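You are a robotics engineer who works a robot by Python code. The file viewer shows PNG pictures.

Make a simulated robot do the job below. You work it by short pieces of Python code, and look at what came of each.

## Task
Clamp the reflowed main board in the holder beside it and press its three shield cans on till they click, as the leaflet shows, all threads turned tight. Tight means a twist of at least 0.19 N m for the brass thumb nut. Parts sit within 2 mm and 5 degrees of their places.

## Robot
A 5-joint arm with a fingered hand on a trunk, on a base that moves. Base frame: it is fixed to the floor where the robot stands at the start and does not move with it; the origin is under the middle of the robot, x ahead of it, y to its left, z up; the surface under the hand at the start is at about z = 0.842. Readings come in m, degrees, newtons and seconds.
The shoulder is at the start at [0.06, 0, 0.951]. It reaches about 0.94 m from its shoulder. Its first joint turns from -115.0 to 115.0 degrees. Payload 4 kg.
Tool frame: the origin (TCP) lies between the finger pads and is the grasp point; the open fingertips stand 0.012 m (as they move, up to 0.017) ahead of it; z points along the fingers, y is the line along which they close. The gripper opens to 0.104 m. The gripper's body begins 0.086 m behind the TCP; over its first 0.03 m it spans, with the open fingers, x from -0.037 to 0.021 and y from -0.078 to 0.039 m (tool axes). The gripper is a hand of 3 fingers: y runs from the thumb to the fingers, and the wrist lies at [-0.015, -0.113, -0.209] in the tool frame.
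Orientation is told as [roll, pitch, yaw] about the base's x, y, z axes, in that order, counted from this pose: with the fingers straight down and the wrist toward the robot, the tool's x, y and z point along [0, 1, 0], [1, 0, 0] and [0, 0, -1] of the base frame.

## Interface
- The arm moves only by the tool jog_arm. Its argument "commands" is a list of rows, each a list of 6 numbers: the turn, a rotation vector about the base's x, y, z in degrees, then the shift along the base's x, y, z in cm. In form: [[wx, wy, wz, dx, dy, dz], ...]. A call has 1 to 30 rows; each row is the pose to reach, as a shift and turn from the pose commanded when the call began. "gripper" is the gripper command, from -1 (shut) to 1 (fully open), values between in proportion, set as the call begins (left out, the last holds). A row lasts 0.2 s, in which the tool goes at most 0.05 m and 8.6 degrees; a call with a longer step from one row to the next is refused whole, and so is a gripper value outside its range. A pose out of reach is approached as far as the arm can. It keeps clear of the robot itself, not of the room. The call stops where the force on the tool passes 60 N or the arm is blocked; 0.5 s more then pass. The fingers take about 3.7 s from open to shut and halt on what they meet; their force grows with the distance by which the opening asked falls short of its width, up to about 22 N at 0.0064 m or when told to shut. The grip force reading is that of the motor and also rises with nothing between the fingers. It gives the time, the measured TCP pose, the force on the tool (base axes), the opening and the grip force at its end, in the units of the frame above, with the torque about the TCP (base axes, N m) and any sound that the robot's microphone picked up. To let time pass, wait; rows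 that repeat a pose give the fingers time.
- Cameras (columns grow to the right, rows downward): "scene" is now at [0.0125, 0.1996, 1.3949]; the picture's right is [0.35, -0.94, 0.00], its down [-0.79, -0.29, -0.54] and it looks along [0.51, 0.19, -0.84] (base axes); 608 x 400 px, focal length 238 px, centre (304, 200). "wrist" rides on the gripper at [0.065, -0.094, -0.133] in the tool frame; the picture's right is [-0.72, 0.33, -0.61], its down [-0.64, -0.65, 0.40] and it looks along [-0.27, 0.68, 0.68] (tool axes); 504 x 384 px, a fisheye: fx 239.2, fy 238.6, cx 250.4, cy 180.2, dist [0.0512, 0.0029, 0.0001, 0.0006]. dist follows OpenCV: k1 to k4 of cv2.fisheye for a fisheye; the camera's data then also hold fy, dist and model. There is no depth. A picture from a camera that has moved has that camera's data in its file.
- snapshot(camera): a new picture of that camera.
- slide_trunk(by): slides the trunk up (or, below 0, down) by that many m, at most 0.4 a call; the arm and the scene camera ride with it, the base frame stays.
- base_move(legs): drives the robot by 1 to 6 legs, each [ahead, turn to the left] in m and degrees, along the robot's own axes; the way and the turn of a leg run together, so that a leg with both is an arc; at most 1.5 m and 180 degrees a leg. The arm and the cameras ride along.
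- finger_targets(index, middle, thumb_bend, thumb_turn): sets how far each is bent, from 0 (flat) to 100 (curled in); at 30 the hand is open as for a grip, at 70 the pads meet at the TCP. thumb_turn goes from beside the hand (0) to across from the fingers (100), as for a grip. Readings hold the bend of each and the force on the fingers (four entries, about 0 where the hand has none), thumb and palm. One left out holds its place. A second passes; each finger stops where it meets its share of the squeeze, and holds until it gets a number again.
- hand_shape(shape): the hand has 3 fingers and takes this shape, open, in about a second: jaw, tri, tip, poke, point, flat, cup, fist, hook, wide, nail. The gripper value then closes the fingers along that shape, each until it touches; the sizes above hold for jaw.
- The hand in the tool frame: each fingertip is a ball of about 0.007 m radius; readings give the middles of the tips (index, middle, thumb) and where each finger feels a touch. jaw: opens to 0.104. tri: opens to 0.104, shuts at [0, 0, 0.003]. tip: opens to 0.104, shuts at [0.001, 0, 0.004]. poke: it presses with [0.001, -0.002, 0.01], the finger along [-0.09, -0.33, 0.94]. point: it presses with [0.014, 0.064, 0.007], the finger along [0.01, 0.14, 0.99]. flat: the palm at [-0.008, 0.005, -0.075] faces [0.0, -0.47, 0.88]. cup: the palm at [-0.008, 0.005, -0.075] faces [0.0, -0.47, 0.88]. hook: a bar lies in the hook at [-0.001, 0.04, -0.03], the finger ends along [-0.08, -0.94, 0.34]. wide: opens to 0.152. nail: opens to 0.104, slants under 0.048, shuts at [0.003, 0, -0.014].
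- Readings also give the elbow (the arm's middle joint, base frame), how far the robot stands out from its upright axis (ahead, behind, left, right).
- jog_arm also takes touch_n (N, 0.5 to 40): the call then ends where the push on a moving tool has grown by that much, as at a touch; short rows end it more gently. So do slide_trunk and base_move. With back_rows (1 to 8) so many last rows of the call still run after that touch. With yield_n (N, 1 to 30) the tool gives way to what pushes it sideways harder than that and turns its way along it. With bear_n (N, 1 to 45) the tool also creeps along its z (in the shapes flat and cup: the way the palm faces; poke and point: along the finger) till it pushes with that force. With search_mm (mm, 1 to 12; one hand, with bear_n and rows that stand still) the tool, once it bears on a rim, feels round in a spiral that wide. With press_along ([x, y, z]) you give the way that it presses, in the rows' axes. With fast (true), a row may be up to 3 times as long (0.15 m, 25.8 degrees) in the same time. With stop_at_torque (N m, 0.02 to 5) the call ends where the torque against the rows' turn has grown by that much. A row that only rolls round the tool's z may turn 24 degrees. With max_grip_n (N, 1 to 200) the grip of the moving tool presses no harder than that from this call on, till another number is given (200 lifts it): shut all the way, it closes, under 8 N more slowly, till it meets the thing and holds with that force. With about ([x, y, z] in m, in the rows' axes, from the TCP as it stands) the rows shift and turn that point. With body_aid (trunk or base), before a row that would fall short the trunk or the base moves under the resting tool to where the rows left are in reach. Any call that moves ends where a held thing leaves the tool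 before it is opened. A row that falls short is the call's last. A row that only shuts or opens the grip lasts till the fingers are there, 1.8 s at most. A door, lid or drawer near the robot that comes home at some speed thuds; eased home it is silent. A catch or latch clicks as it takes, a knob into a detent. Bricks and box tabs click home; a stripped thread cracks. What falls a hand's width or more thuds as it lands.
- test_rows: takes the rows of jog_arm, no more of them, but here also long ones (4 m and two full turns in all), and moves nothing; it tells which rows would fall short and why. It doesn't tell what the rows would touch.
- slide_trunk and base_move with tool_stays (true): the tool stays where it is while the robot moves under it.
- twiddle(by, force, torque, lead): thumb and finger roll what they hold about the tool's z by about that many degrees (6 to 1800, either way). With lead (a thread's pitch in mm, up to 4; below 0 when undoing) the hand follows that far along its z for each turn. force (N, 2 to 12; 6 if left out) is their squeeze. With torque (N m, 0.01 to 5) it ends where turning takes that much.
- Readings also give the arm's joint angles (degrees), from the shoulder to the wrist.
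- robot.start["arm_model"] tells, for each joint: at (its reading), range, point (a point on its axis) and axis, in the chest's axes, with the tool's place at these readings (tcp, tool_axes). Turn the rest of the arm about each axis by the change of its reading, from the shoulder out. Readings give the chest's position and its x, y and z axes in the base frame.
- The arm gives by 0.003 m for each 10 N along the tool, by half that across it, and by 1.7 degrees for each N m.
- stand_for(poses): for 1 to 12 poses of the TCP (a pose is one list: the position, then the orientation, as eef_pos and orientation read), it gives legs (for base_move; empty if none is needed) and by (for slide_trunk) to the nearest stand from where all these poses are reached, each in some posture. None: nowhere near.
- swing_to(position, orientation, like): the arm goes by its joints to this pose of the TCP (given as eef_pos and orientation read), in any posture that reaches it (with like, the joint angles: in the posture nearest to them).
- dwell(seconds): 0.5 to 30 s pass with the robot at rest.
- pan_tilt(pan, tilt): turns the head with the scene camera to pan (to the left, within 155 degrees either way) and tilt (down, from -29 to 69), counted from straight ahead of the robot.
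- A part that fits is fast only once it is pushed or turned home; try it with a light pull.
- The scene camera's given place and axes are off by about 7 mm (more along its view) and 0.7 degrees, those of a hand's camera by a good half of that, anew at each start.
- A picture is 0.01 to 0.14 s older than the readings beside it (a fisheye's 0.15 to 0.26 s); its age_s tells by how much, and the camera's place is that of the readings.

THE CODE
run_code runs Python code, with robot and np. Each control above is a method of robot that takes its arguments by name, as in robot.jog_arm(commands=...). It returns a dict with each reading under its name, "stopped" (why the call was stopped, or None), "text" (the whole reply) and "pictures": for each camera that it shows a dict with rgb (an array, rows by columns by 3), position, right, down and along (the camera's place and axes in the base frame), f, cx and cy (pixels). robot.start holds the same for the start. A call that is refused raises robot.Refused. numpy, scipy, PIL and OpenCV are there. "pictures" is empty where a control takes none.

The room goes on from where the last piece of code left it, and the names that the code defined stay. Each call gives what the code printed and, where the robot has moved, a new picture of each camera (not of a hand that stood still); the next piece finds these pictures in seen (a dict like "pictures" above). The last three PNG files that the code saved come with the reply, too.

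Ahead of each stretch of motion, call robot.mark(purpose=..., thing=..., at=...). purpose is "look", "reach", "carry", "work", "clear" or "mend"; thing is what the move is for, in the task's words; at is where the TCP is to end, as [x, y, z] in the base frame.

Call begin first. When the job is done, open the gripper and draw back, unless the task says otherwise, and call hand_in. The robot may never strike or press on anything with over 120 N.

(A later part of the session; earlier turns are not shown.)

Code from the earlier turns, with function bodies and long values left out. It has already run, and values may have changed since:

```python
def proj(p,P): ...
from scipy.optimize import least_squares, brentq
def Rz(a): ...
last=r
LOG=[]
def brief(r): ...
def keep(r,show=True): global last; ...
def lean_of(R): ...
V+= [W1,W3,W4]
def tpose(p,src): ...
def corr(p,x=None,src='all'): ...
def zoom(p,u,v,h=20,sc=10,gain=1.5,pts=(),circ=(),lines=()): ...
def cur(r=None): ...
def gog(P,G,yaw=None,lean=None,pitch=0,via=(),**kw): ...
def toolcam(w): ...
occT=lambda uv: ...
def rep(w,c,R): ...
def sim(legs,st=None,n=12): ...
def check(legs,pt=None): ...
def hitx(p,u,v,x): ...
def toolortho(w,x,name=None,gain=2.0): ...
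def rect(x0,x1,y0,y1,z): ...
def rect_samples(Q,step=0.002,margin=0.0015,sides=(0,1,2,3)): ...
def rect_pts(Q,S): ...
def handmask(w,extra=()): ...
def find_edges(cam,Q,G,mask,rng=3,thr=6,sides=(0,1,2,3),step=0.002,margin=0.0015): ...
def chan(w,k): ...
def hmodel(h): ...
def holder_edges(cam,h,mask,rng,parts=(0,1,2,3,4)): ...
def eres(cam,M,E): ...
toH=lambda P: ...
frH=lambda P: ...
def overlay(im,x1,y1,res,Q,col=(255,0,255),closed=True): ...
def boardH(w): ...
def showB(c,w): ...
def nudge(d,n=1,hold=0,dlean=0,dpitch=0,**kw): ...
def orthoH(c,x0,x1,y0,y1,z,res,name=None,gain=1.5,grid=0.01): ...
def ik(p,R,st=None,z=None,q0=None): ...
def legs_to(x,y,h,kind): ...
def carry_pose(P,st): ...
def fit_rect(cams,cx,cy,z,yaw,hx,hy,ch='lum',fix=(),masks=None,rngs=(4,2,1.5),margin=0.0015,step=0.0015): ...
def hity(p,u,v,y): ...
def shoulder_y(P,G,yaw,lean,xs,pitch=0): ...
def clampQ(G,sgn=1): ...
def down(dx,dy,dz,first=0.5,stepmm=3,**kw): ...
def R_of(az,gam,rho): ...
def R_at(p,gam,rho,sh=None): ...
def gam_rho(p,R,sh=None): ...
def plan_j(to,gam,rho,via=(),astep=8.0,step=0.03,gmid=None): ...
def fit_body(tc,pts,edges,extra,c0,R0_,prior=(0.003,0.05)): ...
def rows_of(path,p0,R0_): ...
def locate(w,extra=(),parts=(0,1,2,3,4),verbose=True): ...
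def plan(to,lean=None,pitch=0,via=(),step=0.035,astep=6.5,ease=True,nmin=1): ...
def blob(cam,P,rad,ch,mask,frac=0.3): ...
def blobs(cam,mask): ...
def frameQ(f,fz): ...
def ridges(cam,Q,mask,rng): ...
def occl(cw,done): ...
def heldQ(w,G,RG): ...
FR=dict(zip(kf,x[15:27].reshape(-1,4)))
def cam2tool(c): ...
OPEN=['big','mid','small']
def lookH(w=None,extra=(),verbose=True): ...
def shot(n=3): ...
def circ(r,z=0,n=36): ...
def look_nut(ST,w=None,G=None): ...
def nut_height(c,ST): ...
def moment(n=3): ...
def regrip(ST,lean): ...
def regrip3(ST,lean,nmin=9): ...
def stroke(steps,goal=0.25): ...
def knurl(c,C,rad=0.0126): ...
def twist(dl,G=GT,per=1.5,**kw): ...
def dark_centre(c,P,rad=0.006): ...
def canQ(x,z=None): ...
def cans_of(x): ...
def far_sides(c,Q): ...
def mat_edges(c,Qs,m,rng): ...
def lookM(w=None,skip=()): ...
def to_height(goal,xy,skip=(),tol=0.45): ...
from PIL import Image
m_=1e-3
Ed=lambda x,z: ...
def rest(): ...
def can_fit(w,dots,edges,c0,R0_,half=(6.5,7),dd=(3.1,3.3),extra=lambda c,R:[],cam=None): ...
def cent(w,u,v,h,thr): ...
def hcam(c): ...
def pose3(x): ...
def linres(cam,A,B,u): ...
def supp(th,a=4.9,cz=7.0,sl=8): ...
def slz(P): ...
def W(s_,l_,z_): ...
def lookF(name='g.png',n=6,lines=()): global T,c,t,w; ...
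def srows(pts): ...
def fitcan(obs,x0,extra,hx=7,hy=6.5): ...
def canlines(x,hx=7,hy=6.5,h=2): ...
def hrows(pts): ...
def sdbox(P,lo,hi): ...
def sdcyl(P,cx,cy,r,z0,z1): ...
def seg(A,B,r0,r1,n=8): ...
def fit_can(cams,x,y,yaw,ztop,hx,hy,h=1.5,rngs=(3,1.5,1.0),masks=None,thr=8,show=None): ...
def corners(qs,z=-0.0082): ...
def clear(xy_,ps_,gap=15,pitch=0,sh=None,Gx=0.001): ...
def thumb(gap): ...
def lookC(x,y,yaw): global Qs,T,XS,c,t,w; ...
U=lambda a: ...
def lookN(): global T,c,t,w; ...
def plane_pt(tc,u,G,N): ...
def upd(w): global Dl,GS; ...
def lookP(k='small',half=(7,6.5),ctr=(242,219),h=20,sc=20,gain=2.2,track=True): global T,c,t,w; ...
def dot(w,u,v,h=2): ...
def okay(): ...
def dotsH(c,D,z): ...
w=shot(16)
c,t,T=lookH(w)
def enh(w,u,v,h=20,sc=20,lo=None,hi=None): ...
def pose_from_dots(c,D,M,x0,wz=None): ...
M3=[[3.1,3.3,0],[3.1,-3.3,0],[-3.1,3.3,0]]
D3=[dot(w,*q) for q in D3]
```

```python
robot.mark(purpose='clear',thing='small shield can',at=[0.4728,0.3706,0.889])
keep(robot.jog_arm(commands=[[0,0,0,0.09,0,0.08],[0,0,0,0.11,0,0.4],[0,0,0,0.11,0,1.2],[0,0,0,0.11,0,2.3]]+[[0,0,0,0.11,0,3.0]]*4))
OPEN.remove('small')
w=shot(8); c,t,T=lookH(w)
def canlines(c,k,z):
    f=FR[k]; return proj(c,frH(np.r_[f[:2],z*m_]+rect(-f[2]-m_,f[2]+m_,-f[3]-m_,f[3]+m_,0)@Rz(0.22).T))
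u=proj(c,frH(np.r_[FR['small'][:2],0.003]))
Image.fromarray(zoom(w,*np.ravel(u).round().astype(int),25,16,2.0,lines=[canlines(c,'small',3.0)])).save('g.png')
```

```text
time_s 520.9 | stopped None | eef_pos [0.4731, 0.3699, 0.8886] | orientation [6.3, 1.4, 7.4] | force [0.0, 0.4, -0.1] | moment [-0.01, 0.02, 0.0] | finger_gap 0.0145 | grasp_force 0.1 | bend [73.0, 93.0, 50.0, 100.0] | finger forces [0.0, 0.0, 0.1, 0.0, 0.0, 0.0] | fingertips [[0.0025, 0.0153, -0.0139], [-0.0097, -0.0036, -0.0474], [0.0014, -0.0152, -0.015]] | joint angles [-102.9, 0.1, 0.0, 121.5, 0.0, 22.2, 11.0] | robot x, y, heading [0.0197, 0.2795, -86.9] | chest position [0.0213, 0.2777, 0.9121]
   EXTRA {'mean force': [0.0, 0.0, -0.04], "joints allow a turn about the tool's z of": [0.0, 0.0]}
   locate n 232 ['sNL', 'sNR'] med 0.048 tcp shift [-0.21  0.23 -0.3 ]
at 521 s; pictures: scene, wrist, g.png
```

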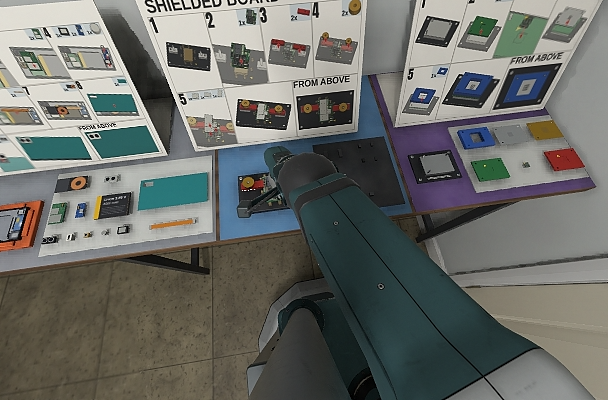

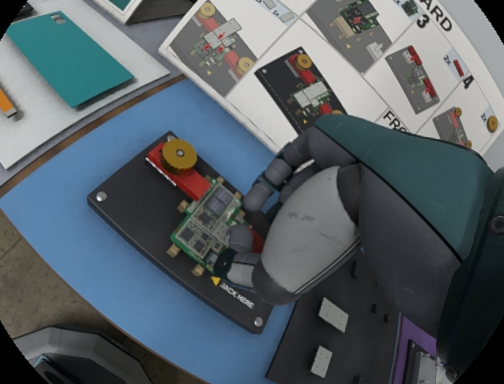

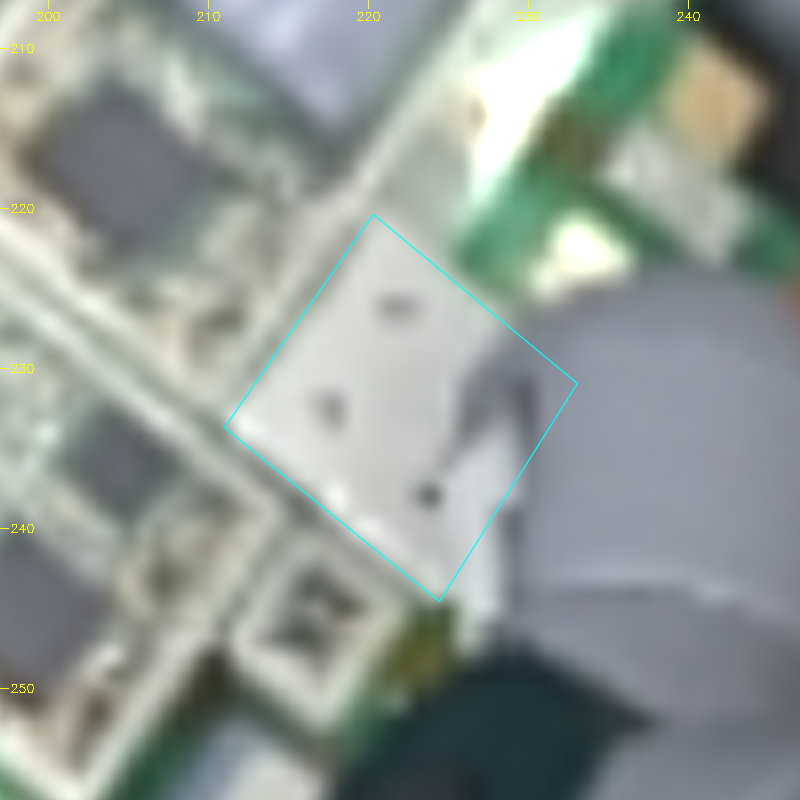

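```python
DOT={'small':(3.1,3.3),'mid':(4.67,6.25),'big':(10.35,4.75)}
def candots(w,c,k,z=3.0,X=None,use=None,verbose=True):
    "locate the four dots of can k near pose X (holder mm); returns pixel list"
    X=np.r_[FR[k][:2]*1e3,0.22] if X is None else X
    a,b=DOT[k]; M=np.array([[a,b,0],[a,-b,0],[-a,b,0],[-a,-b,0]]); use=range(4) if use is None else use; M=M[list(use)]
    U_=proj(c,frH((np.r_[X[:2],z]+M@Rz(X[2]).T)*m_)); D=np.array([dot(w,*q) for q in U_])
    so=least_squares(lambda X:(proj(c,frH((np.r_[X[:2],z]+M@Rz(X[2]).T)*m_))-D).ravel(),X)
    if verbose: print(k,'z',z,'pose',so.x.round(2),'off',(so.x[:2]-FR[k][:2]*1e3).round(2),'res',so.fun.round(2))
    return so.x,D,M
obsS=[(c,)+candots(w,c,'small',3.0,use=(0,2,3))[1:]]
candots(w,c,'small',3.5,use=(0,2,3))
robot.mark(purpose='work',thing='small shield can (press it on)',at=[0.4735,0.3716,0.877])
keep(robot.hand_shape(shape='poke'))
```

```text
small z 3.0 pose [-2.27 -9.73 -1.22] off [ 0.34 -0.27] res [-0.    0.23 -0.26 -0.22  0.26 -0.01]
small z 3.5 pose [-2.55 -9.64 -1.23] off [ 0.06 -0.17] res [ 0.    0.22 -0.27 -0.22  0.27  0.01]
time_s 522.5 | stopped None | eef_pos [0.4731, 0.37, 0.8886] | orientation [6.3, 1.4, 7.4] | force [0.7, 0.5, 0.1] | moment [0.0, -0.01, 0.01] | finger_gap 0.0 | grasp_force 0.1 | bend [70.0, 91.0, 100.0, 94.0] | finger forces [0.0, 0.1, 0.0, 0.1, 0.0, 0.0] | fingertips [[0.002, 0.0032, 0.004], [-0.0091, -0.0032, -0.0439], [0.011, -0.0001, -0.0383]] | joint angles [-102.9, 0.1, 0.0, 121.5, 0.0, 22.2, 11.0] | robot x, y, heading [0.0197, 0.2795, -86.9] | chest position [0.0214, 0.2777, 0.9121]
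at 523 s; pictures: scene, wrist
```

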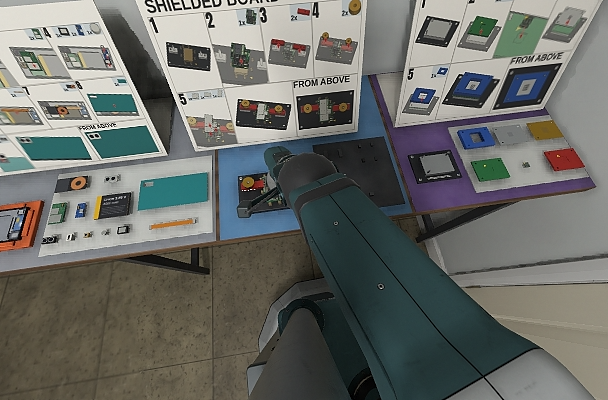

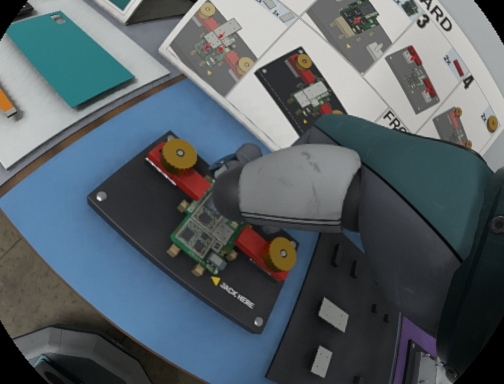

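```python
w=shot(8); c,t,T=lookH(w)
obsS.append((c,)+candots(w,c,'small',3.3)[1:]); wpre=w; cpre=c
u=proj(c,frH(np.r_[FR['small'][:2],0.003]))
Image.fromarray(zoom(w,*np.ravel(u).round().astype(int),25,16,1.6,lines=[canlines(c,'small',3.3)])).save('g.png')
err=t-cur()[0]; print(err)
GP=np.array([0.002,0.003,0.004])
Pt=frH(np.array([-2.5,-9.6,3.4+6+4])*m_)
gog(Pt-err,GP,lean=6.3,pitch=1.4,nmin=3,hold=2)
```

```text
locate n 185 ['sNL', 'sNR'] med 0.046 tcp shift [-0.29  0.19 -0.43]
small z 3.3 pose [-2.23 -9.7   0.15] off [ 0.37 -0.23] res [-0.47  0.04 -0.09  0.6   0.04 -0.35  0.5  -0.28]
[-0.0003  0.0002 -0.0004]
time_s 523.7 | stopped None | eef_pos [0.4707, 0.3687, 0.8834] | orientation [6.4, 1.3, 7.3] | force [-0.1, 0.1, 0.2] | moment [0.0, -0.01, 0.02] | finger_gap 0.0 | grasp_force 0.2 | bend [71.0, 93.0, 100.0, 100.0] | finger forces [0.0, 0.0, 0.0, 0.0, 0.1, 0.1] | fingertips [[0.0017, 0.0001, 0.0028], [-0.0095, -0.0034, -0.0471], [0.0052, -0.0032, -0.0409]] | joint angles [-102.8, 0.2, 0.0, 122.4, 0.0, 21.2, 10.9] | robot x, y, heading [0.0197, 0.2795, -86.9] | chest position [0.0213, 0.2777, 0.9121]
   EXTRA {'mean force': [-0.44, -0.04, -0.12], "joints allow a turn about the tool's z of": [0.0, 0.0]}
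   G at [0.4735 0.3717 0.8791] yaw,pitch,lean [7.33 1.31 6.43]
at 524 s; pictures: scene, wrist, g.png
```

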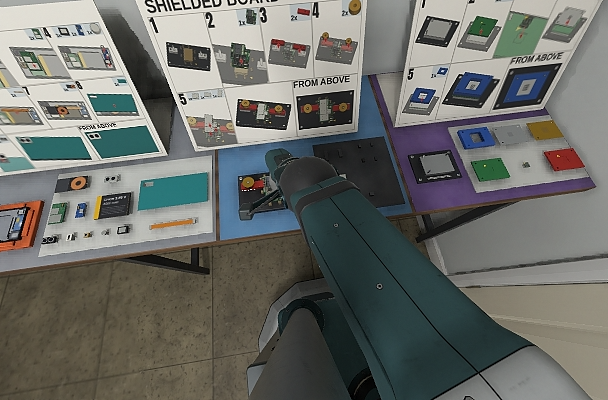

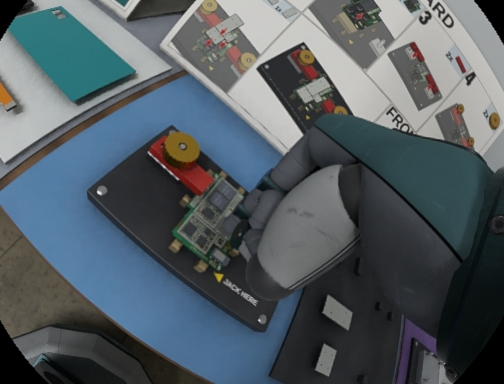

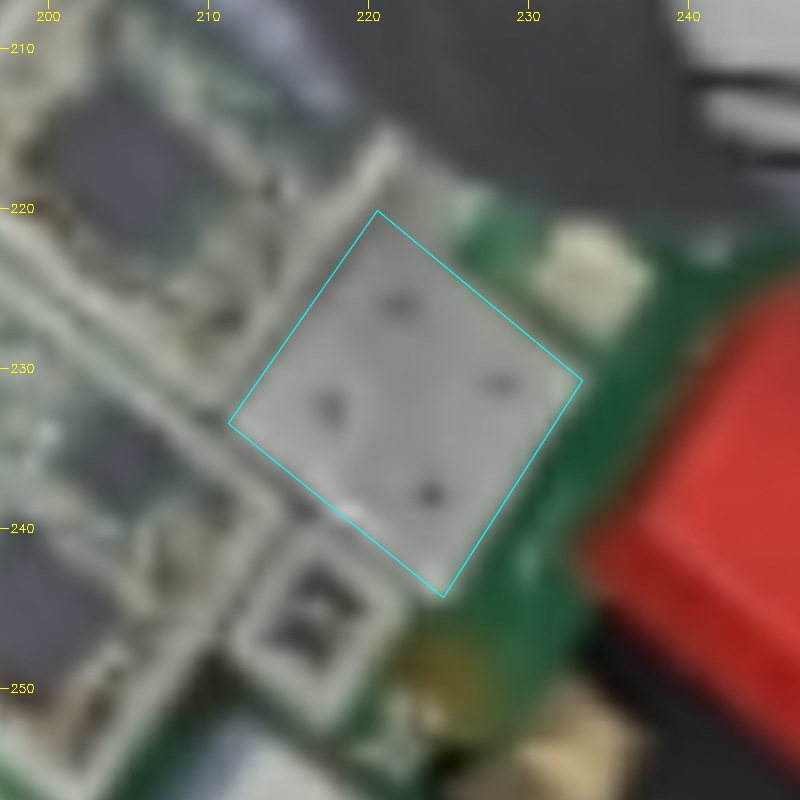

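```python
GP=np.array([0.0017,0.0003,0.0033])
Pt=frH(np.array([-2.5,-9.6,3.4+6-1.5])*m_)
gog(Pt-err,GP,lean=6.3,pitch=1.4,via=[Pt-err+[0,0,0.006],Pt-err+[0,0,0.004]],nmin=7,hold=1,touch_n=1.5)
rest(); brief(last)
w=shot(8); c,t,T=lookH(w)
print('tip H',toH(t+T@np.array(last['fingertips'][0]))*1e3)
for q in last.get('touch') or []:
    if q: print('  touch H',toH(t+T@q)*1e3)
u=proj(c,frH(np.r_[FR['small'][:2],0.003]))
Image.fromarray(zoom(w,*np.ravel(u).round().astype(int),25,16,2.2,lines=[canlines(c,'small',3.3)])).save('g.png')
```

```text
time_s 525.8 | stopped stopped in row 8: the force on the tool changed by as much as was asked; the commanded pose now lies on the row's line, as far along as the tool got | eef_pos [0.4745, 0.3693, 0.8778] | orientation [6.4, 1.3, 7.3] | force [0.2, -0.2, 0.5] | moment [0.01, 0.01, 0.04] | finger_gap 0.0 | grasp_force 0.0 | bend [71.0, 93.0, 100.0, 100.0] | finger forces [2.0, 0.1, 0.0, 0.1, 0.0, 0.0] | fingertips [[0.0017, 0.0001, 0.0028], [-0.0095, -0.0034, -0.0471], [0.0052, -0.0032, -0.0409]] | joint angles [-102.7, 1.1, 0.0, 122.3, 0.0, 20.4, 10.9] | robot x, y, heading [0.0197, 0.2795, -86.9] | chest position [0.0212, 0.2777, 0.9121]
   EXTRA {'touch': [[0.0035, 0.0036, 0.0112], None, None], "joints allow a turn about the tool's z of": [0.0, 0.0], 'stopped in row 8': "the force on the tool changed by as much as was asked; the commanded pose now lies on the row's line, as far along as the tool got"}
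   G at [0.4743 0.3709 0.8747] yaw,pitch,lean [7.26 1.29 6.41]
time_s 526.3 | stopped None | eef_pos [0.4745, 0.369, 0.8777] | orientation [6.4, 1.3, 7.3] | force [-0.9, -0.7, 2.0] | moment [-0.04, -0.02, 0.0] | finger_gap 0.0 | grasp_force 0.0 | bend [71.0, 93.0, 100.0, 100.0] | finger forces [1.6, 0.1, 0.0, 0.0, 0.0, 0.0] | fingertips [[0.002, 0.0009, 0.0034], [-0.0095, -0.0034, -0.0471], [0.0052, -0.0032, -0.0409]] | joint angles [-102.7, 1.1, 0.0, 122.3, 0.0, 20.4, 10.8] | robot x, y, heading [0.0197, 0.2794, -86.9] | chest position [0.0213, 0.2776, 0.9121]
   EXTRA {'mean force': [-0.55, -0.07, 1.91], 'touch': [[0.0004, 0.0028, 0.0113], None, None]}
   locate n 209 ['sNL', 'sNR'] med 0.048 tcp shift [-0.45  0.73 -0.25]
tip H [-1.6616 -9.241   9.7587]
  touch H [ 0.1438 -9.7329  1.6916]
at 526 s; pictures: scene, wrist, g.png
```

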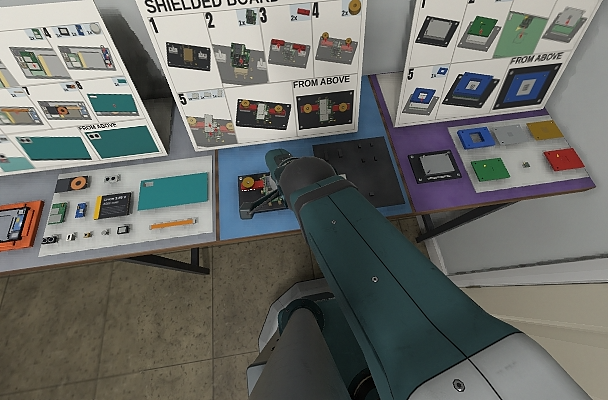

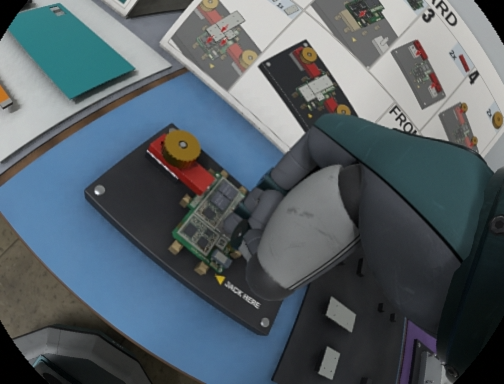

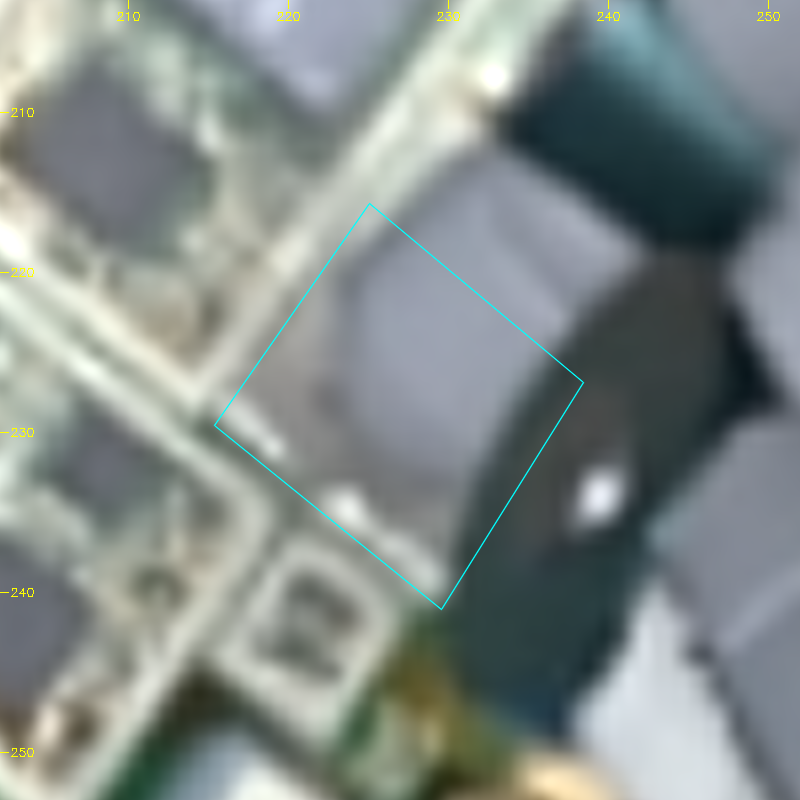

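```python
keep(robot.jog_arm(commands=[[0]*6]*4,bear_n=10,press_along=[0,0,-1]))
print(last['text'])
def lookT(k,z=3.3,h=25,sc=16,gain=2.2,fn='g.png'):
    global w,c,t,T
    w=shot(8); c,t,T=lookH(w)
    print('tip H',toH(t+T@np.array(last['fingertips'][0]))*1e3)
    for q in last.get('touch') or []:
        if q: print('  touch H',toH(t+T@q)*1e3)
    u=proj(c,frH(np.r_[FR[k][:2],0.003]))
    Image.fromarray(zoom(w,*np.ravel(u).round().astype(int),h,sc,gain,lines=[canlines(c,k,z)])).save(fn)
lookT('small')
```

```text
time_s 527.5 | stopped None | eef_pos [0.4751, 0.3687, 0.876] | orientation [6.5, 0.9, 7.2] | force [-0.3, -2.4, 10.2] | moment [0.01, -0.02, -0.02] | finger_gap 0.0 | grasp_force 0.0 | bend [71.0, 93.0, 100.0, 100.0] | finger forces [9.5, 0.0, 0.0, 0.1, 0.1, 0.0] | fingertips [[0.0021, -0.0016, 0.0034], [-0.0095, -0.0034, -0.0471], [0.0052, -0.0032, -0.0409]] | joint angles [-102.7, 1.3, 0.0, 122.5, 0.0, 19.7, 10.9] | robot x, y, heading [0.0197, 0.2794, -87.0] | chest position [0.0209, 0.2774, 0.9122]
   EXTRA {'mean force': [0.26, -1.42, 6.86], 'touch': [[0.0035, 0.0027, 0.0095], None, None], "joints allow a turn about the tool's z of": [0.0, 0.0], 'heard': 'snap'}
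time_s: 527.5
eef_pos: [0.4751, 0.3687, 0.876]
orientation: [6.5, 0.9, 7.2]
force: [-0.3, -2.4, 10.2]
mean force: [0.26, -1.42, 6.86]
moment: [0.01, -0.02, -0.02]
finger_gap: 0.0
grasp_force: 0.0
shape: poke
bend: [71.0, 93.0, 100.0, 100.0]
finger forces: [9.5, 0.0, 0.0, 0.1, 0.1, 0.0]
fingertips: [[0.0021, -0.0016, 0.0034], [-0.0095, -0.0034, -0.0471], [0.0052, -0.0032, -0.0409]]
touch: [[0.0035, 0.0027, 0.0095], -, -]
joint angles: [-102.7, 1.3, 0.0, 122.5, 0.0, 19.7, 10.9]
elbow: [0.0703, 0.2307, 1.2521]
joints allow a turn about the tool's z of: [0.0, 0.0]
trunk travel left (down, up): [-0.425, 0.565]
robot x, y, heading: [0.0197, 0.2794, -87.0]
stands out: [0.286, 0.286, 0.504, 0.326]
chest position: [0.0209, 0.2774, 0.9122]
chest axes: [[0.0567, -0.9984, -0.0003], [0.9984, 0.0567, 0.0004], [-0.0004, -0.0003, 1.0]]
head pan, tilt: [79.9, 68.8]
heard: snap
   locate n 213 ['sNL', 'sNR'] med 0.05 tcp shift [-0.15  0.45 -0.12]
tip H [-2.9675 -9.4115  8.3712]
  touch H [ 1.002  -6.8672  2.4189]
at 528 s; pictures: scene, wrist, g.png
```

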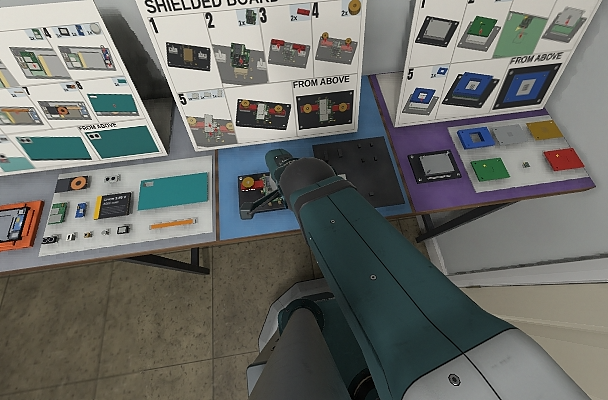

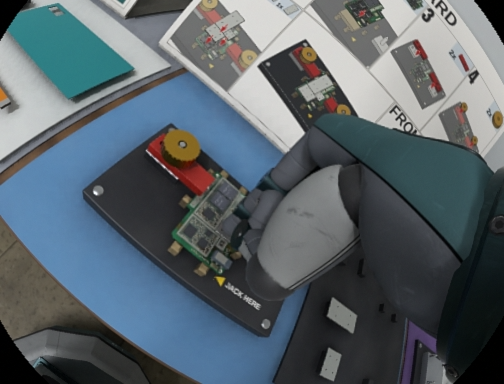

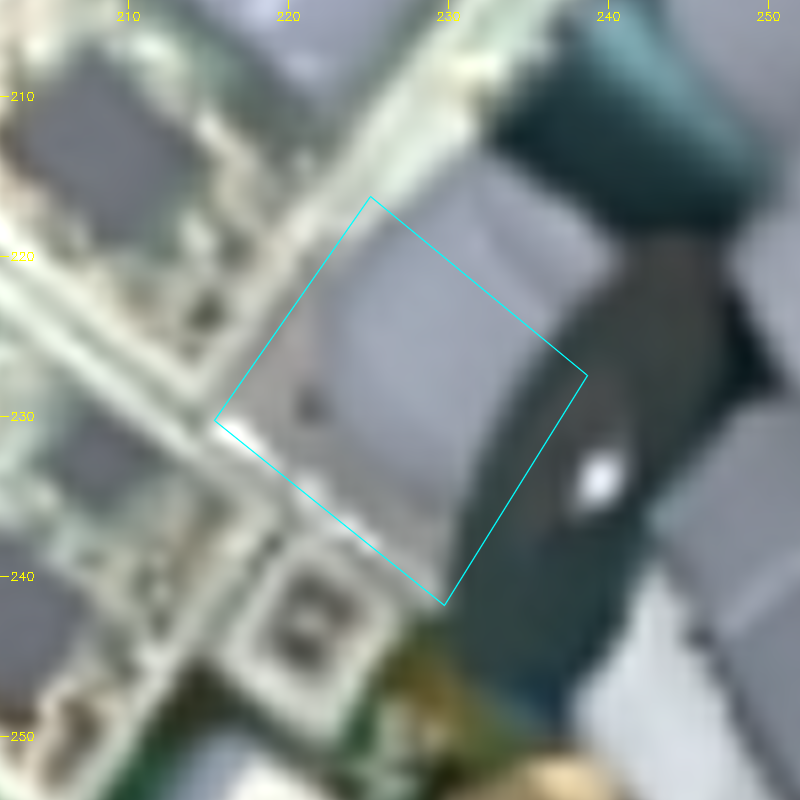

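```python
for i,r in enumerate(LOG):
    if r.get('shape')=='nail' and abs(r['orientation'][2]+89)<25 or (i>0 and np.linalg.norm(np.array(r['robot x, y, heading'][:2])-LOG[i-1]['robot x, y, heading'][:2])>0.01):
        print(i,r['time_s'],r['eef_pos'],r['orientation'],r['finger_gap'],r['fingertips'][0],r['fingertips'][2],r.get('touch'),r['robot x, y, heading'],r['joint angles'],r['chest position'][2])
```

```text
8 28.2 [0.5527, 0.3822, 0.9339] [-25.9, -0.1, 14.1] 0.0523 [0.0003, 0.0327, -0.0107] [0.0004, -0.0339, -0.0117] None [-0.0024, 0.6098, -89.8] [-73.7, 13.3, 0.0, 106.4, 0.0, 16.1, -38.9] 0.9509
16 46.9 [0.5037, 0.3616, 0.9033] [-28.0, 0.2, 89.2] 0.0394 [0.0005, 0.0274, -0.0123] [0.0014, -0.0285, -0.015] [[0.0032, 0.0229, -0.0065], None, [0.005, -0.0233, -0.008]] [0.1689, -0.0386, -1.0] [-57.9, 1.0, 0.0, 128.1, 0.0, 5.9, -41.6] 0.9505
33 75.0 [0.5305, 0.1373, 0.9151] [0.1, -0.3, 1.5] 0.0274 [0.0052, 0.0212, 0.0042] [-0.0004, -0.0236, 0.0022] None [0.0241, 0.1681, -90.8] [-92.2, 6.4, 0.0, 116.5, 0.0, 19.8, 0.2] 0.951
41 85.9 [0.4805, 0.3354, 0.9044] [-0.1, 0.1, 1.6] 0.012 [0.005, 0.012, 0.0037] [0.0008, -0.0135, 0.0025] [[0.0044, 0.0074, 0.0041], [-0.0102, 0.0085, 0.0028], [-0.0001, -0.0079, 0.0035]] [0.0286, 0.3714, -90.2] [-91.8, -0.8, 0.0, 126.4, 0.0, 17.6, -0.1] 0.9514
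47 94.0 [0.5113, 0.2196, 0.9154] [-3.0, -0.1, 5.4] 0.0207 [0.0063, 0.0178, 0.0041] [0.0003, -0.0192, 0.0028] None [0.0262, 0.2562, -90.5] [-91.8, 3.0, 0.0, 120.1, 0.0, 19.6, -4.9] 0.9514
53 108.2 [0.4872, 0.4307, 0.9062] [-6.1, -0.2, 178.5] 0.0111 [0.0057, 0.012, 0.0041] [0.0011, -0.0143, 0.0029] [[0.0062, 0.0068, 0.0035], [-0.0096, 0.0084, 0.0043], [0.0013, -0.0089, 0.0021]] [0.0277, 0.5778, -90.2] [-80.6, 37.3, 0.0, 72.0, 0.0, 108.3, 169.8] 0.9503
136 351.4 [0.5015, 0.6077, 0.9225] [19.7, 0.3, -49.8] 0.092 [-0.0004, 0.0582, 0.0018] [-0.0005, -0.0587, 0.0018] None [0.0272, 0.8594, -90.7] [-65.2, 3.6, 0.0, 121.3, 0.0, 14.1, 30.9] 0.9504
137 356.6 [0.4434, 0.1545, 0.8627] [24.9, -0.1, -88.9] 0.0191 [0.0036, 0.0172, -0.013] [0.0024, -0.0171, -0.0141] None [0.0272, 0.8592, -90.7] [-30.9, 47.5, 0.0, 66.0, 0.0, 22.8, 37.7] 0.9504
138 358.0 [0.4433, 0.1546, 0.8627] [24.9, -0.1, -88.9] 0.0191 [0.0036, 0.0172, -0.013] [0.0024, -0.0171, -0.0141] None [0.0272, 0.8592, -90.7] [-30.9, 47.4, 0.0, 66.0, 0.0, 22.7, 37.7] 0.9504
139 360.9 [0.4416, 0.1561, 0.84] [24.9, -0.2, -89.0] 0.0191 [0.0036, 0.0172, -0.013] [0.002, -0.0185, -0.0151] [[-0.0026, 0.0199, -0.0084], None, [-0.0024, -0.0202, -0.0067]] [0.0272, 0.8592, -90.7] [-30.8, 48.5, 0.0, 67.9, 0.0, 19.8, 37.6] 0.9503
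140 361.6 [0.442, 0.1579, 0.8482] [24.9, -0.2, -89.0] 0.0202 [0.0018, 0.0181, -0.0133] [0.0021, -0.0176, -0.0149] None [0.0272, 0.8592, -90.7] [-30.8, 48.0, 0.0, 67.6, 0.0, 20.6, 37.6] 0.9504
141 362.0 [0.4407, 0.1553, 0.8478] [24.9, -0.2, -89.0] 0.0201 [0.0018, 0.0181, -0.0133] [0.0021, -0.0176, -0.0149] None [0.0272, 0.8592, -90.7] [-30.8, 48.0, 0.0, 67.5, 0.0, 20.7, 37.6] 0.9504
142 364.1 [0.4406, 0.1554, 0.8478] [24.9, -0.2, -89.0] 0.0 [0.0043, 0.0022, -0.0131] [0.0023, -0.0104, -0.0163] None [0.0272, 0.8592, -90.7] [-30.8, 48.0, 0.0, 67.5, 0.0, 20.7, 37.6] 0.9504
143 365.6 [0.4165, 0.155, 0.864] [24.9, 0.0, -90.6] 0.0 [0.0042, 0.0023, -0.0139] [0.0022, -0.0088, -0.0163] None [0.0272, 0.8592, -90.7] [-29.1, 44.5, 0.0, 71.2, 0.0, 20.8, 37.6] 0.9504
144 367.1 [0.4416, 0.1536, 0.8557] [24.8, 0.2, -89.0] 0.0228 [0.0023, 0.0189, -0.0139] [0.0026, -0.0191, -0.0145] None [0.0272, 0.8592, -90.7] [-30.7, 48.2, 0.0, 65.7, 0.0, 22.8, 37.5] 0.9504
145 368.1 [0.4428, 0.1534, 0.844] [24.8, 0.2, -89.0] 0.0228 [0.0023, 0.0189, -0.0139] [0.0026, -0.0191, -0.0145] None [0.0272, 0.8592, -90.7] [-30.8, 48.9, 0.0, 66.2, 0.0, 21.5, 37.6] 0.9504
146 368.7 [0.4429, 0.1532, 0.842] [24.9, 0.2, -89.0] 0.0228 [0.0023, 0.0189, -0.0139] [0.0026, -0.0191, -0.0145] None [0.0272, 0.8592, -90.7] [-30.8, 49.1, 0.0, 66.2, 0.0, 21.3, 37.6] 0.9504
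147 370.2 [0.4417, 0.1538, 0.8439] [24.9, 0.1, -89.0] 0.0097 [0.0025, 0.011, -0.0138] [0.0022, -0.0137, -0.0161] [[0.002, 0.0062, -0.0109], None, [0.0007, -0.0086, -0.0118]] [0.0272, 0.8592, -90.7] [-30.8, 49.0, 0.0, 66.2, 0.0, 21.3, 37.6] 0.9504
148 371.4 [0.4426, 0.1536, 0.8679] [24.9, 0.2, -89.0] 0.0072 [0.0036, 0.01, -0.0133] [0.0019, -0.013, -0.0151] [[0.0023, 0.0063, -0.0072], None, [-0.0011, -0.0064, -0.0079]] [0.0272, 0.8592, -90.7] [-30.8, 47.5, 0.0, 65.0, 0.0, 24.1, 37.6] 0.9504
150 380.0 [0.4739, 0.3677, 0.9149] [5.3, 1.6, -2.7] 0.0059 [0.0044, 0.0081, -0.0144] [0.0035, -0.0119, -0.0148] [[0.0026, 0.0064, -0.0085], None, [0.0032, -0.0067, -0.0084]] [0.0241, 0.3744, -90.9] [-95.2, -1.8, 0.0, 125.7, 0.0, 20.4, 9.0] 0.9514
151 381.1 [0.4736, 0.4099, 0.9143] [5.2, 1.6, -2.7] 0.0059 [0.0044, 0.0081, -0.0144] [0.0035, -0.0119, -0.0148] [[0.0024, 0.0059, -0.0075], None, [0.0037, -0.0066, -0.0077]] [0.0265, 0.4155, -90.8] [-95.2, -1.8, 0.0, 125.7, 0.0, 20.4, 9.0] 0.9507
166 405.1 [0.4499, 0.3786, 0.9115] [-0.1, 0.3, -31.1] 0.0001 [0.014, 0.0627, -0.0005] [0.0183, 0.0304, -0.0279] None [0.0245, 0.6755, -90.8] [-59.5, 3.4, 0.0, 120.4, 0.0, 19.4, 0.0] 0.952
189 441.2 [0.4608, 0.3825, 0.9025] [-8.1, -8.8, -43.3] 0.0422 [0.0069, 0.0663, -0.0002] [0.0396, 0.057, -0.0464] None [0.0371, 0.9873, -90.6] [-38.7, 32.6, 0.0, 84.1, 0.0, 16.8, -11.1] 0.9502
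207 471.2 [0.5216, 0.3222, 0.9049] [10.9, 1.9, -67.2] 0.0944 [0.0014, 0.0569, 0.002] [0.0115, -0.0504, 0.0032] None [0.0371, 0.9872, -90.6] [-38.1, 56.4, 0.0, 38.9, 0.0, 48.1, 18.4] 0.9502
208 473.8 [0.5216, 0.3222, 0.9049] [10.8, 1.7, -67.4] 0.0163 [0.0033, 0.0154, -0.0139] [0.0029, -0.0171, -0.0154] None [0.0371, 0.9871, -90.6] [-38.1, 56.4, 0.0, 38.9, 0.0, 48.1, 18.4] 0.9502
209 475.5 [0.5205, 0.3213, 0.8564] [11.9, 1.8, -68.8] 0.0162 [0.0031, 0.0165, -0.0131] [0.0015, -0.0161, -0.0154] None [0.0371, 0.9871, -90.6] [-38.0, 56.7, 0.0, 46.4, 0.0, 40.0, 20.0] 0.9502
210 477.5 [0.5202, 0.322, 0.8499] [11.9, 2.1, -69.1] 0.0162 [0.0031, 0.0165, -0.0131] [0.003, -0.016, -0.015] [None, None, [-0.0069, -0.04, -0.0156]] [0.0371, 0.9871, -90.6] [-38.0, 56.9, 0.0, 47.0, 0.0, 39.5, 20.5] 0.9502
211 478.0 [0.5203, 0.3218, 0.8501] [11.9, 2.1, -69.1] 0.0165 [0.0031, 0.0165, -0.0131] [0.003, -0.016, -0.015] [None, None, [-0.0056, -0.0416, -0.0141]] [0.0371, 0.9871, -90.6] [-38.0, 56.9, 0.0, 47.0, 0.0, 39.4, 20.4] 0.9502
212 479.6 [0.5221, 0.3236, 0.8501] [14.1, 1.0, -71.1] 0.0165 [0.0031, 0.0165, -0.0131] [0.003, -0.016, -0.015] [[-0.0016, 0.0176, -0.0067], None, [-0.0069, -0.0404, -0.0171]] [0.0371, 0.9872, -90.6] [-38.0, 55.2, 0.0, 50.9, 0.0, 35.6, 23.1] 0.9502
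213 481.5 [0.5235, 0.3231, 0.8496] [16.4, -0.4, -73.1] 0.0183 [0.0031, 0.0165, -0.0131] [0.0019, -0.0159, -0.0161] [None, None, [-0.0048, -0.0431, -0.0161]] [0.0371, 0.9871, -90.6] [-38.0, 53.6, 0.0, 54.8, 0.0, 31.1, 25.7] 0.9501
214 483.7 [0.5237, 0.3211, 0.8488] [16.4, -1.0, -73.1] 0.0162 [0.0031, 0.0165, -0.0131] [0.0027, -0.0154, -0.0149] [None, None, [-0.0017, -0.017, -0.008]] [0.0371, 0.9872, -90.6] [-38.0, 54.1, 0.0, 54.3, 0.0, 30.8, 25.5] 0.9502
215 486.1 [0.5233, 0.321, 0.8483] [16.3, -1.0, -73.0] 0.0115 [0.0034, 0.0138, -0.014] [0.0028, -0.0124, -0.0157] [[-0.002, 0.0106, -0.0083], None, [-0.0001, -0.0107, -0.0085]] [0.0371, 0.9872, -90.6] [-37.9, 54.0, 0.0, 54.5, 0.0, 30.7, 25.5] 0.9502
216 488.0 [0.5238, 0.3205, 0.8526] [16.3, -1.0, -73.1] 0.0115 [0.0028, 0.0124, -0.0143] [0.0028, -0.0124, -0.0157] [[-0.0012, 0.0071, -0.0072], None, [0.0015, -0.0074, -0.0081]] [0.0371, 0.9871, -90.6] [-37.9, 53.8, 0.0, 54.3, 0.0, 31.1, 25.5] 0.9502
217 489.7 [0.5207, 0.3196, 0.9065] [16.3, -1.0, -73.1] 0.0115 [0.0028, 0.0124, -0.0143] [0.0028, -0.0124, -0.0157] [[-0.0009, 0.0076, -0.0078], None, [0.0004, -0.0069, -0.0077]] [0.0371, 0.9871, -90.6] [-37.8, 51.2, 0.0, 50.1, 0.0, 37.9, 25.4] 0.9502
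219 499.1 [0.4726, 0.371, 0.9144] [16.8, -1.2, -5.2] 0.0106 [0.0029, 0.0131, -0.0141] [0.0034, -0.0118, -0.0163] [[-0.0012, 0.0067, -0.0086], None, [-0.0014, -0.007, -0.008]] [0.0233, 0.277, -90.6] [-105.9, -0.4, 0.0, 127.4, 0.0, 11.9, 25.9] 0.9514
at 528 s; pictures: none, as the robot has not moved
```

```python
for i,v in enumerate(V):
    try:
        p,R=tpose(v,'all'); 
        print(i,p.round(4),np.round(lean_of(R),0),np.ravel(proj(corr(v),np.array([[0.4377,0.225,0.854],[0.4854,0.228,0.854]]))).round())
    except Exception as e: print(i,e)
```

```text
55. 446. 134. 452.]
17 [0.4634 0.3802 0.8636] [ 93.  -0. -26.] [ 55. 445. 134. 452.]
18 [0.4554 0.3796 0.8625] [ 93.  -0. -26.] [ 71. 448. 144. 453.]
19 [0.4755 0.3805 0.8675] [ 92.  -0. -27.] [ 29. 434. 114. 445.]
20 [0.4786 0.3792 0.8645] [ 91.   0. -27.] [ 29. 435. 116. 445.]
21 [0.4795 0.3787 0.8628] [ 91.  -0. -27.] [ 31. 439. 119. 448.]
22 [0.4785 0.3809 0.8627] [ 92.  -0. -27.] [ 29. 442. 117. 451.]
23 [0.4784 0.3812 0.8625] [ 92.  -0. -27.] [ 29. 443. 117. 451.]
24 [0.5305 0.39   0.9358] [54. -0. -0.] [111. 448. 167. 430.]
25 [0.5305 0.1373 0.9146] [ 1. -0.  0.] [ 37. 266.  77. 214.]
26 [0.5327 0.1335 0.8624] [ 1. -0. -0.] [ 14. 254.  72. 185.]
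27 [0.5316 0.1329 0.8599] [ 1.  0. -0.] [ 13. 251.  72. 181.]
28 [0.5311 0.1336 0.88  ] [ 1.  0. -0.] [ 23. 257.  74. 194.]
29 [0.4801 0.3356 0.9053] [ 2.  0. -0.] [274. 340. 286. 296.]
30 [0.481  0.3339 0.895 ] [1. 0. 0.] [281. 341. 293. 294.]
31 [0.4815 0.3324 0.874 ] [1. 0. 0.] [297. 342. 308. 292.]
32 [0.4815 0.3329 0.8727] [ 1.  0. -0.] [299. 343. 309. 293.]
33 [0.5108 0.3328 0.916 ] [ 5. -0. -3.] [241. 372. 259. 326.]
34 [0.5741 0.1354 0.8816] [ 1. -0. -6.] [-30. 321.  21. 245.]
35 [0.5775 0.1349 0.8781] [ 1.  0. -6.] [-37. 324.  15. 247.]
36 [0.4875 0.4304 0.9066] [178.  -0.  -6.] [63. 44. 20. 68.]
37 [0.487  0.4281 0.8955] [178.  -0.  -6.] [66. 36. 21. 60.]
38 [0.4875 0.4288 0.8943] [178.  -0.  -6.] [67. 34. 21. 58.]
39 [0.4866 0.4298 0.8717] [178.  -0.  -6.] [71. 13. 21. 35.]
40 [0.4866 0.4307 0.907 ] [178.  -0.  -6.] [62. 44. 19. 68.]
41 [0.4799 0.1613 0.9004] [-40.  -0.   0.] [135. 305. 122. 237.]
42 [0.4801 0.1627 0.8603] [-40.  -0.   0.] [153. 308. 137. 223.]
43 [0.4814 0.3288 0.9119] [-24.   0.  -0.] [284. 298. 281. 255.]
44 [0.4822 0.3287 0.9026] [-24.   0.  -0.] [291. 298. 287. 254.]
45 [0.4824 0.3291 0.8903] [-24.   0.  -0.] [300. 298. 296. 252.]
46 [0.4824 0.329  0.8885] [-24.   0.  -0.] [301. 298. 297. 251.]
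47 [0.482  0.3293 0.8858] [-24.   0.  -0.] [304. 297. 299. 251.]
48 [0.4825 0.3298 0.8854] [-37.  -0.   9.] [324. 273. 308. 229.]
49 [0.48   0.3281 0.8862] [  7.  -0. -24.] [233. 336. 251. 292.]
50 [0.4828 0.3303 0.8849] [  7.  -0. -24.] [234. 340. 252. 297.]
51 [0.4859 0.3334 0.8845] [-35.  -0.   8.] [325. 279. 311. 235.]
52 [0.4836 0.3315 0.886 ] [-11.   0.  -9.] [280. 320. 286. 274.]
53 [0.484  0.3316 0.8861] [-32.  -0.   6.] [319. 284. 307. 239.]
54 [0.4819 0.33   0.8863] [ -5.  -0. -14.] [264. 327. 274. 281.]
55 [0.4832 0.3319 0.8872] [ -5.  -0. -14.] [264. 328. 274. 283.]
56 [0.4465 0.1026 0.8941] [-46.  -0.   0.] [ 44. 280.  32. 204.]
57 [0.4873 0.4332 0.904 ] [-13.   0.   0.] [341. 332. 341. 296.]
58 [0.4878 0.4327 0.8911] [-13.   0.   0.] [350. 332. 349. 295.]
59 [0.4873 0.4324 0.8855] [-13.   0.   0.] [353. 331. 353. 294.]
60 [0.4885 0.4356 0.8852] [  9.   0. -15.] [290. 387. 302. 351.]
61 [0.4876 0.4362 0.8881] [  9.   0. -15.] [288. 386. 300. 350.]
62 [0.4882 0.4343 0.8877] [-27.  -0.  11.] [383. 287. 372. 251.]
63 [0.5001 0.331  0.9229] [-49.   0.  20.] [327. 272. 303. 236.]
64 [0.4436 0.1545 0.863 ] [-89.  -0.  25.] [197. 328. 123. 293.]
65 [0.4415 0.1562 0.8398] [-89.  -0.  25.] [197. 319. 112. 278.]
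66 [0.4418 0.1564 0.8473] [-89.  -0.  25.] [197. 321. 116. 282.]
67 [0.4413 0.1556 0.8477] [-89.  -0.  25.] [195. 322. 115. 283.]
68 [0.4412 0.1557 0.8477] [-89.  -0.  25.] [195. 322. 115. 283.]
69 [0.4161 0.1561 0.8633] [-91.   0.  25.] [158. 307.  90. 272.]
70 [0.4416 0.1533 0.8551] [-89.   0.  25.] [193. 328. 116. 290.]
71 [0.4428 0.1535 0.8443] [-89.   0.  25.] [197. 326. 114. 286.]
72 [0.4432 0.1533 0.8427] [-89.   0.  25.] [197. 327. 113. 286.]
73 [0.4426 0.1536 0.8438] [-89.   0.  25.] [196. 326. 113. 286.]
74 [0.4427 0.1538 0.8673] [-89.   0.  25.] [194. 329. 123. 295.]
75 [0.4427 0.1538 0.8673] [-89.   0.  25.] [194. 329. 123. 295.]
76 [0.4728 0.3683 0.9148] [-3.  2.  5.] [307. 335. 314. 294.]
77 [0.4728 0.3683 0.9148] [-3.  2.  5.] [307. 335. 314. 294.]
78 [0.4743 0.3705 0.8692] [-8.  1.  5.] [347. 326. 348. 279.]
79 [0.4743 0.3705 0.8692] [-8.  1.  5.] [347. 326. 348. 279.]
80 [0.4743 0.3705 0.8692] [-8.  1.  5.] [347. 326. 348. 279.]
81 [0.4744 0.3701 0.8697] [-8.  1.  5.] [346. 326. 347. 279.]
82 [0.4748 0.3708 0.8603] [-8.  1.  5.] [355. 326. 355. 278.]
83 [0.4753 0.3708 0.8607] [-8.  1.  5.] [354. 327. 355. 279.]
84 [0.4674 0.3725 0.8612] [-8.  1.  6.] [356. 319. 356. 272.]
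85 [0.4444 0.3757 0.8799] [-7.  1.  5.] [344. 301. 344. 259.]
86 [0.4565 0.321  0.9251] [-14.  -0.   6.] [278. 293. 279. 251.]
87 [0.4565 0.321  0.9251] [-14.  -0.   6.] [278. 293. 279. 251.]
88 [0.5618 0.2858 0.8871] [-17.   8.   5.] [258. 392. 264. 338.]
89 [0.4501 0.3789 0.9119] [-31.   0.  -0.] [311. 257. 304. 221.]
90 [0.4489 0.3806 0.8754] [-31.  -0.   0.] [336. 250. 327. 212.]
91 [0.4481 0.381  0.8803] [-31.   0.   0.] [333. 250. 324. 212.]
92 [0.444  0.3834 0.8706] [-31.   0.   0.] [340. 245. 331. 207.]
93 [0.4413 0.3854 0.8725] [-31.   0.   0.] [339. 243. 330. 206.]
94 [0.4413 0.3854 0.8725] [-31.   0.   0.] [339. 243. 330. 206.]
95 [0.4412 0.3855 0.8721] [-31.   0.   0.] [340. 243. 330. 206.]
96 [0.4398 0.3846 0.8776] [-31.   0.  -0.] [335. 243. 326. 206.]
97 [0.4407 0.3838 0.872 ] [-31.  -0.  -0.] [338. 243. 329. 205.]
98 [0.4494 0.378  0.8656] [-31.   0.   0.] [342. 248. 332. 209.]
99 [0.4525 0.3682 0.8641] [-31.  -0.  -1.] [338. 251. 329. 210.]
100 [0.4531 0.3655 0.9085] [-32.   0.   0.] [307. 257. 299. 220.]
101 [0.4616 0.3828 0.9016] [-43.  -9.  -8.] [293. 246. 281. 212.]
102 [0.4665 0.3855 0.8585] [-43.  -9.  -8.] [324. 240. 311. 204.]
103 [0.4813 0.3742 0.8547] [-60.  -9.   7.] [339. 211. 314. 179.]
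104 [0.4936 0.3663 0.8528] [-74. -12.  21.] [342. 190. 308. 166.]
105 [0.4931 0.3775 0.8523] [-73. -11.  20.] [345. 186. 312. 163.]
106 [0.4992 0.3865 0.8678] [-60.  -3.   8.] [351. 218. 328. 187.]
107 [0.4989 0.3731 0.8597] [-62.  -3.   8.] [352. 217. 327. 184.]
108 [0.4989 0.3731 0.8597] [-62.  -3.   8.] [352. 217. 327. 184.]
109 [0.4859 0.3906 0.8645] [-68.   0.  13.] [349. 184. 322. 156.]
110 [0.4814 0.3623 0.8708] [-55.  -9.   2.] [323. 232. 301. 198.]
111 [0.4826 0.3662 0.8563] [-55.  -9.   2.] [335. 228. 313. 193.]
112 [0.5216 0.3222 0.9053] [-67.   2.  11.] [322. 253. 295. 222.]
113 [0.521  0.3222 0.856 ] [-69.   2.  12.] [356. 234. 325. 200.]
114 [0.5208 0.3227 0.8498] [-69.   2.  12.] [361. 231. 329. 195.]
115 [0.5216 0.3239 0.8498] [-71.   1.  14.] [363. 225. 329. 191.]
116 [0.5235 0.3233 0.8492] [-73.  -1.  16.] [365. 221. 329. 189.]
117 [0.5244 0.3215 0.8486] [-73.  -1.  16.] [365. 222. 329. 191.]
118 [0.5233 0.3213 0.8482] [-73.  -1.  16.] [364. 222. 328. 190.]
119 [0.5235 0.3208 0.8515] [-73.  -1.  16.] [362. 223. 326. 192.]
120 [0.5211 0.3209 0.9062] [-73.  -1.  16.] [326. 244. 294. 218.]
121 [0.4728 0.3706 0.9133] [-5. -1. 17.] [340. 335. 341. 291.]
122 [0.473  0.3719 0.8916] [-5. -1. 17.] [356. 333. 356. 286.]
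123 [0.4726 0.3714 0.8859] [-5. -1. 17.] [360. 331. 359. 284.]
124 [0.4735 0.3728 0.8579] [-5. -1. 17.] [385. 327. 382. 276.]
125 [0.4735 0.3728 0.8579] [-5. -1. 17.] [385. 327. 382. 276.]
126 [0.4737 0.3721 0.859 ] [-5. -1. 17.] [384. 328. 380. 277.]
127 [0.4737 0.3721 0.859 ] [-5. -1. 17.] [384. 328. 380. 277.]
128 [0.4739 0.3712 0.8598] [-5. -1. 17.] [382. 328. 379. 277.]
129 [0.4662 0.3887 0.8918] [ 5.  1. 10.] [343. 354. 351. 310.]
130 [0.4662 0.3887 0.8918] [ 5.  1. 10.] [343. 354. 351. 310.]
131 [0.4718 0.3704 0.8632] [4. 1. 9.] [351. 353. 359. 303.]
132 [0.471  0.3705 0.8612] [4. 1. 9.] [353. 352. 361. 301.]
133 [0.471  0.3705 0.8612] [4. 1. 9.] [353. 352. 361. 301.]
134 [0.4717 0.3695 0.86  ] [7. 1. 6.] [344. 360. 355. 311.]
135 [0.4717 0.3695 0.86  ] [7. 1. 6.] [344. 360. 355. 310.]
136 [0.4718 0.3698 0.8595] [7. 1. 6.] [345. 361. 355. 311.]
137 [0.4715 0.3705 0.8589] [7. 1. 6.] [346. 361. 357. 311.]
138 [0.4731 0.37   0.8884] [7. 1. 6.] [319. 360. 332. 315.]
139 [0.4731 0.3701 0.8884] [7. 1. 6.] [319. 360. 332. 315.]
140 [0.4743 0.3687 0.8778] [7. 1. 6.] [327. 361. 339. 314.]
141 [0.4752 0.369  0.8762] [7. 1. 6.] [328. 363. 340. 315.]
at 528 s; pictures: none, as the robot has not moved
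```

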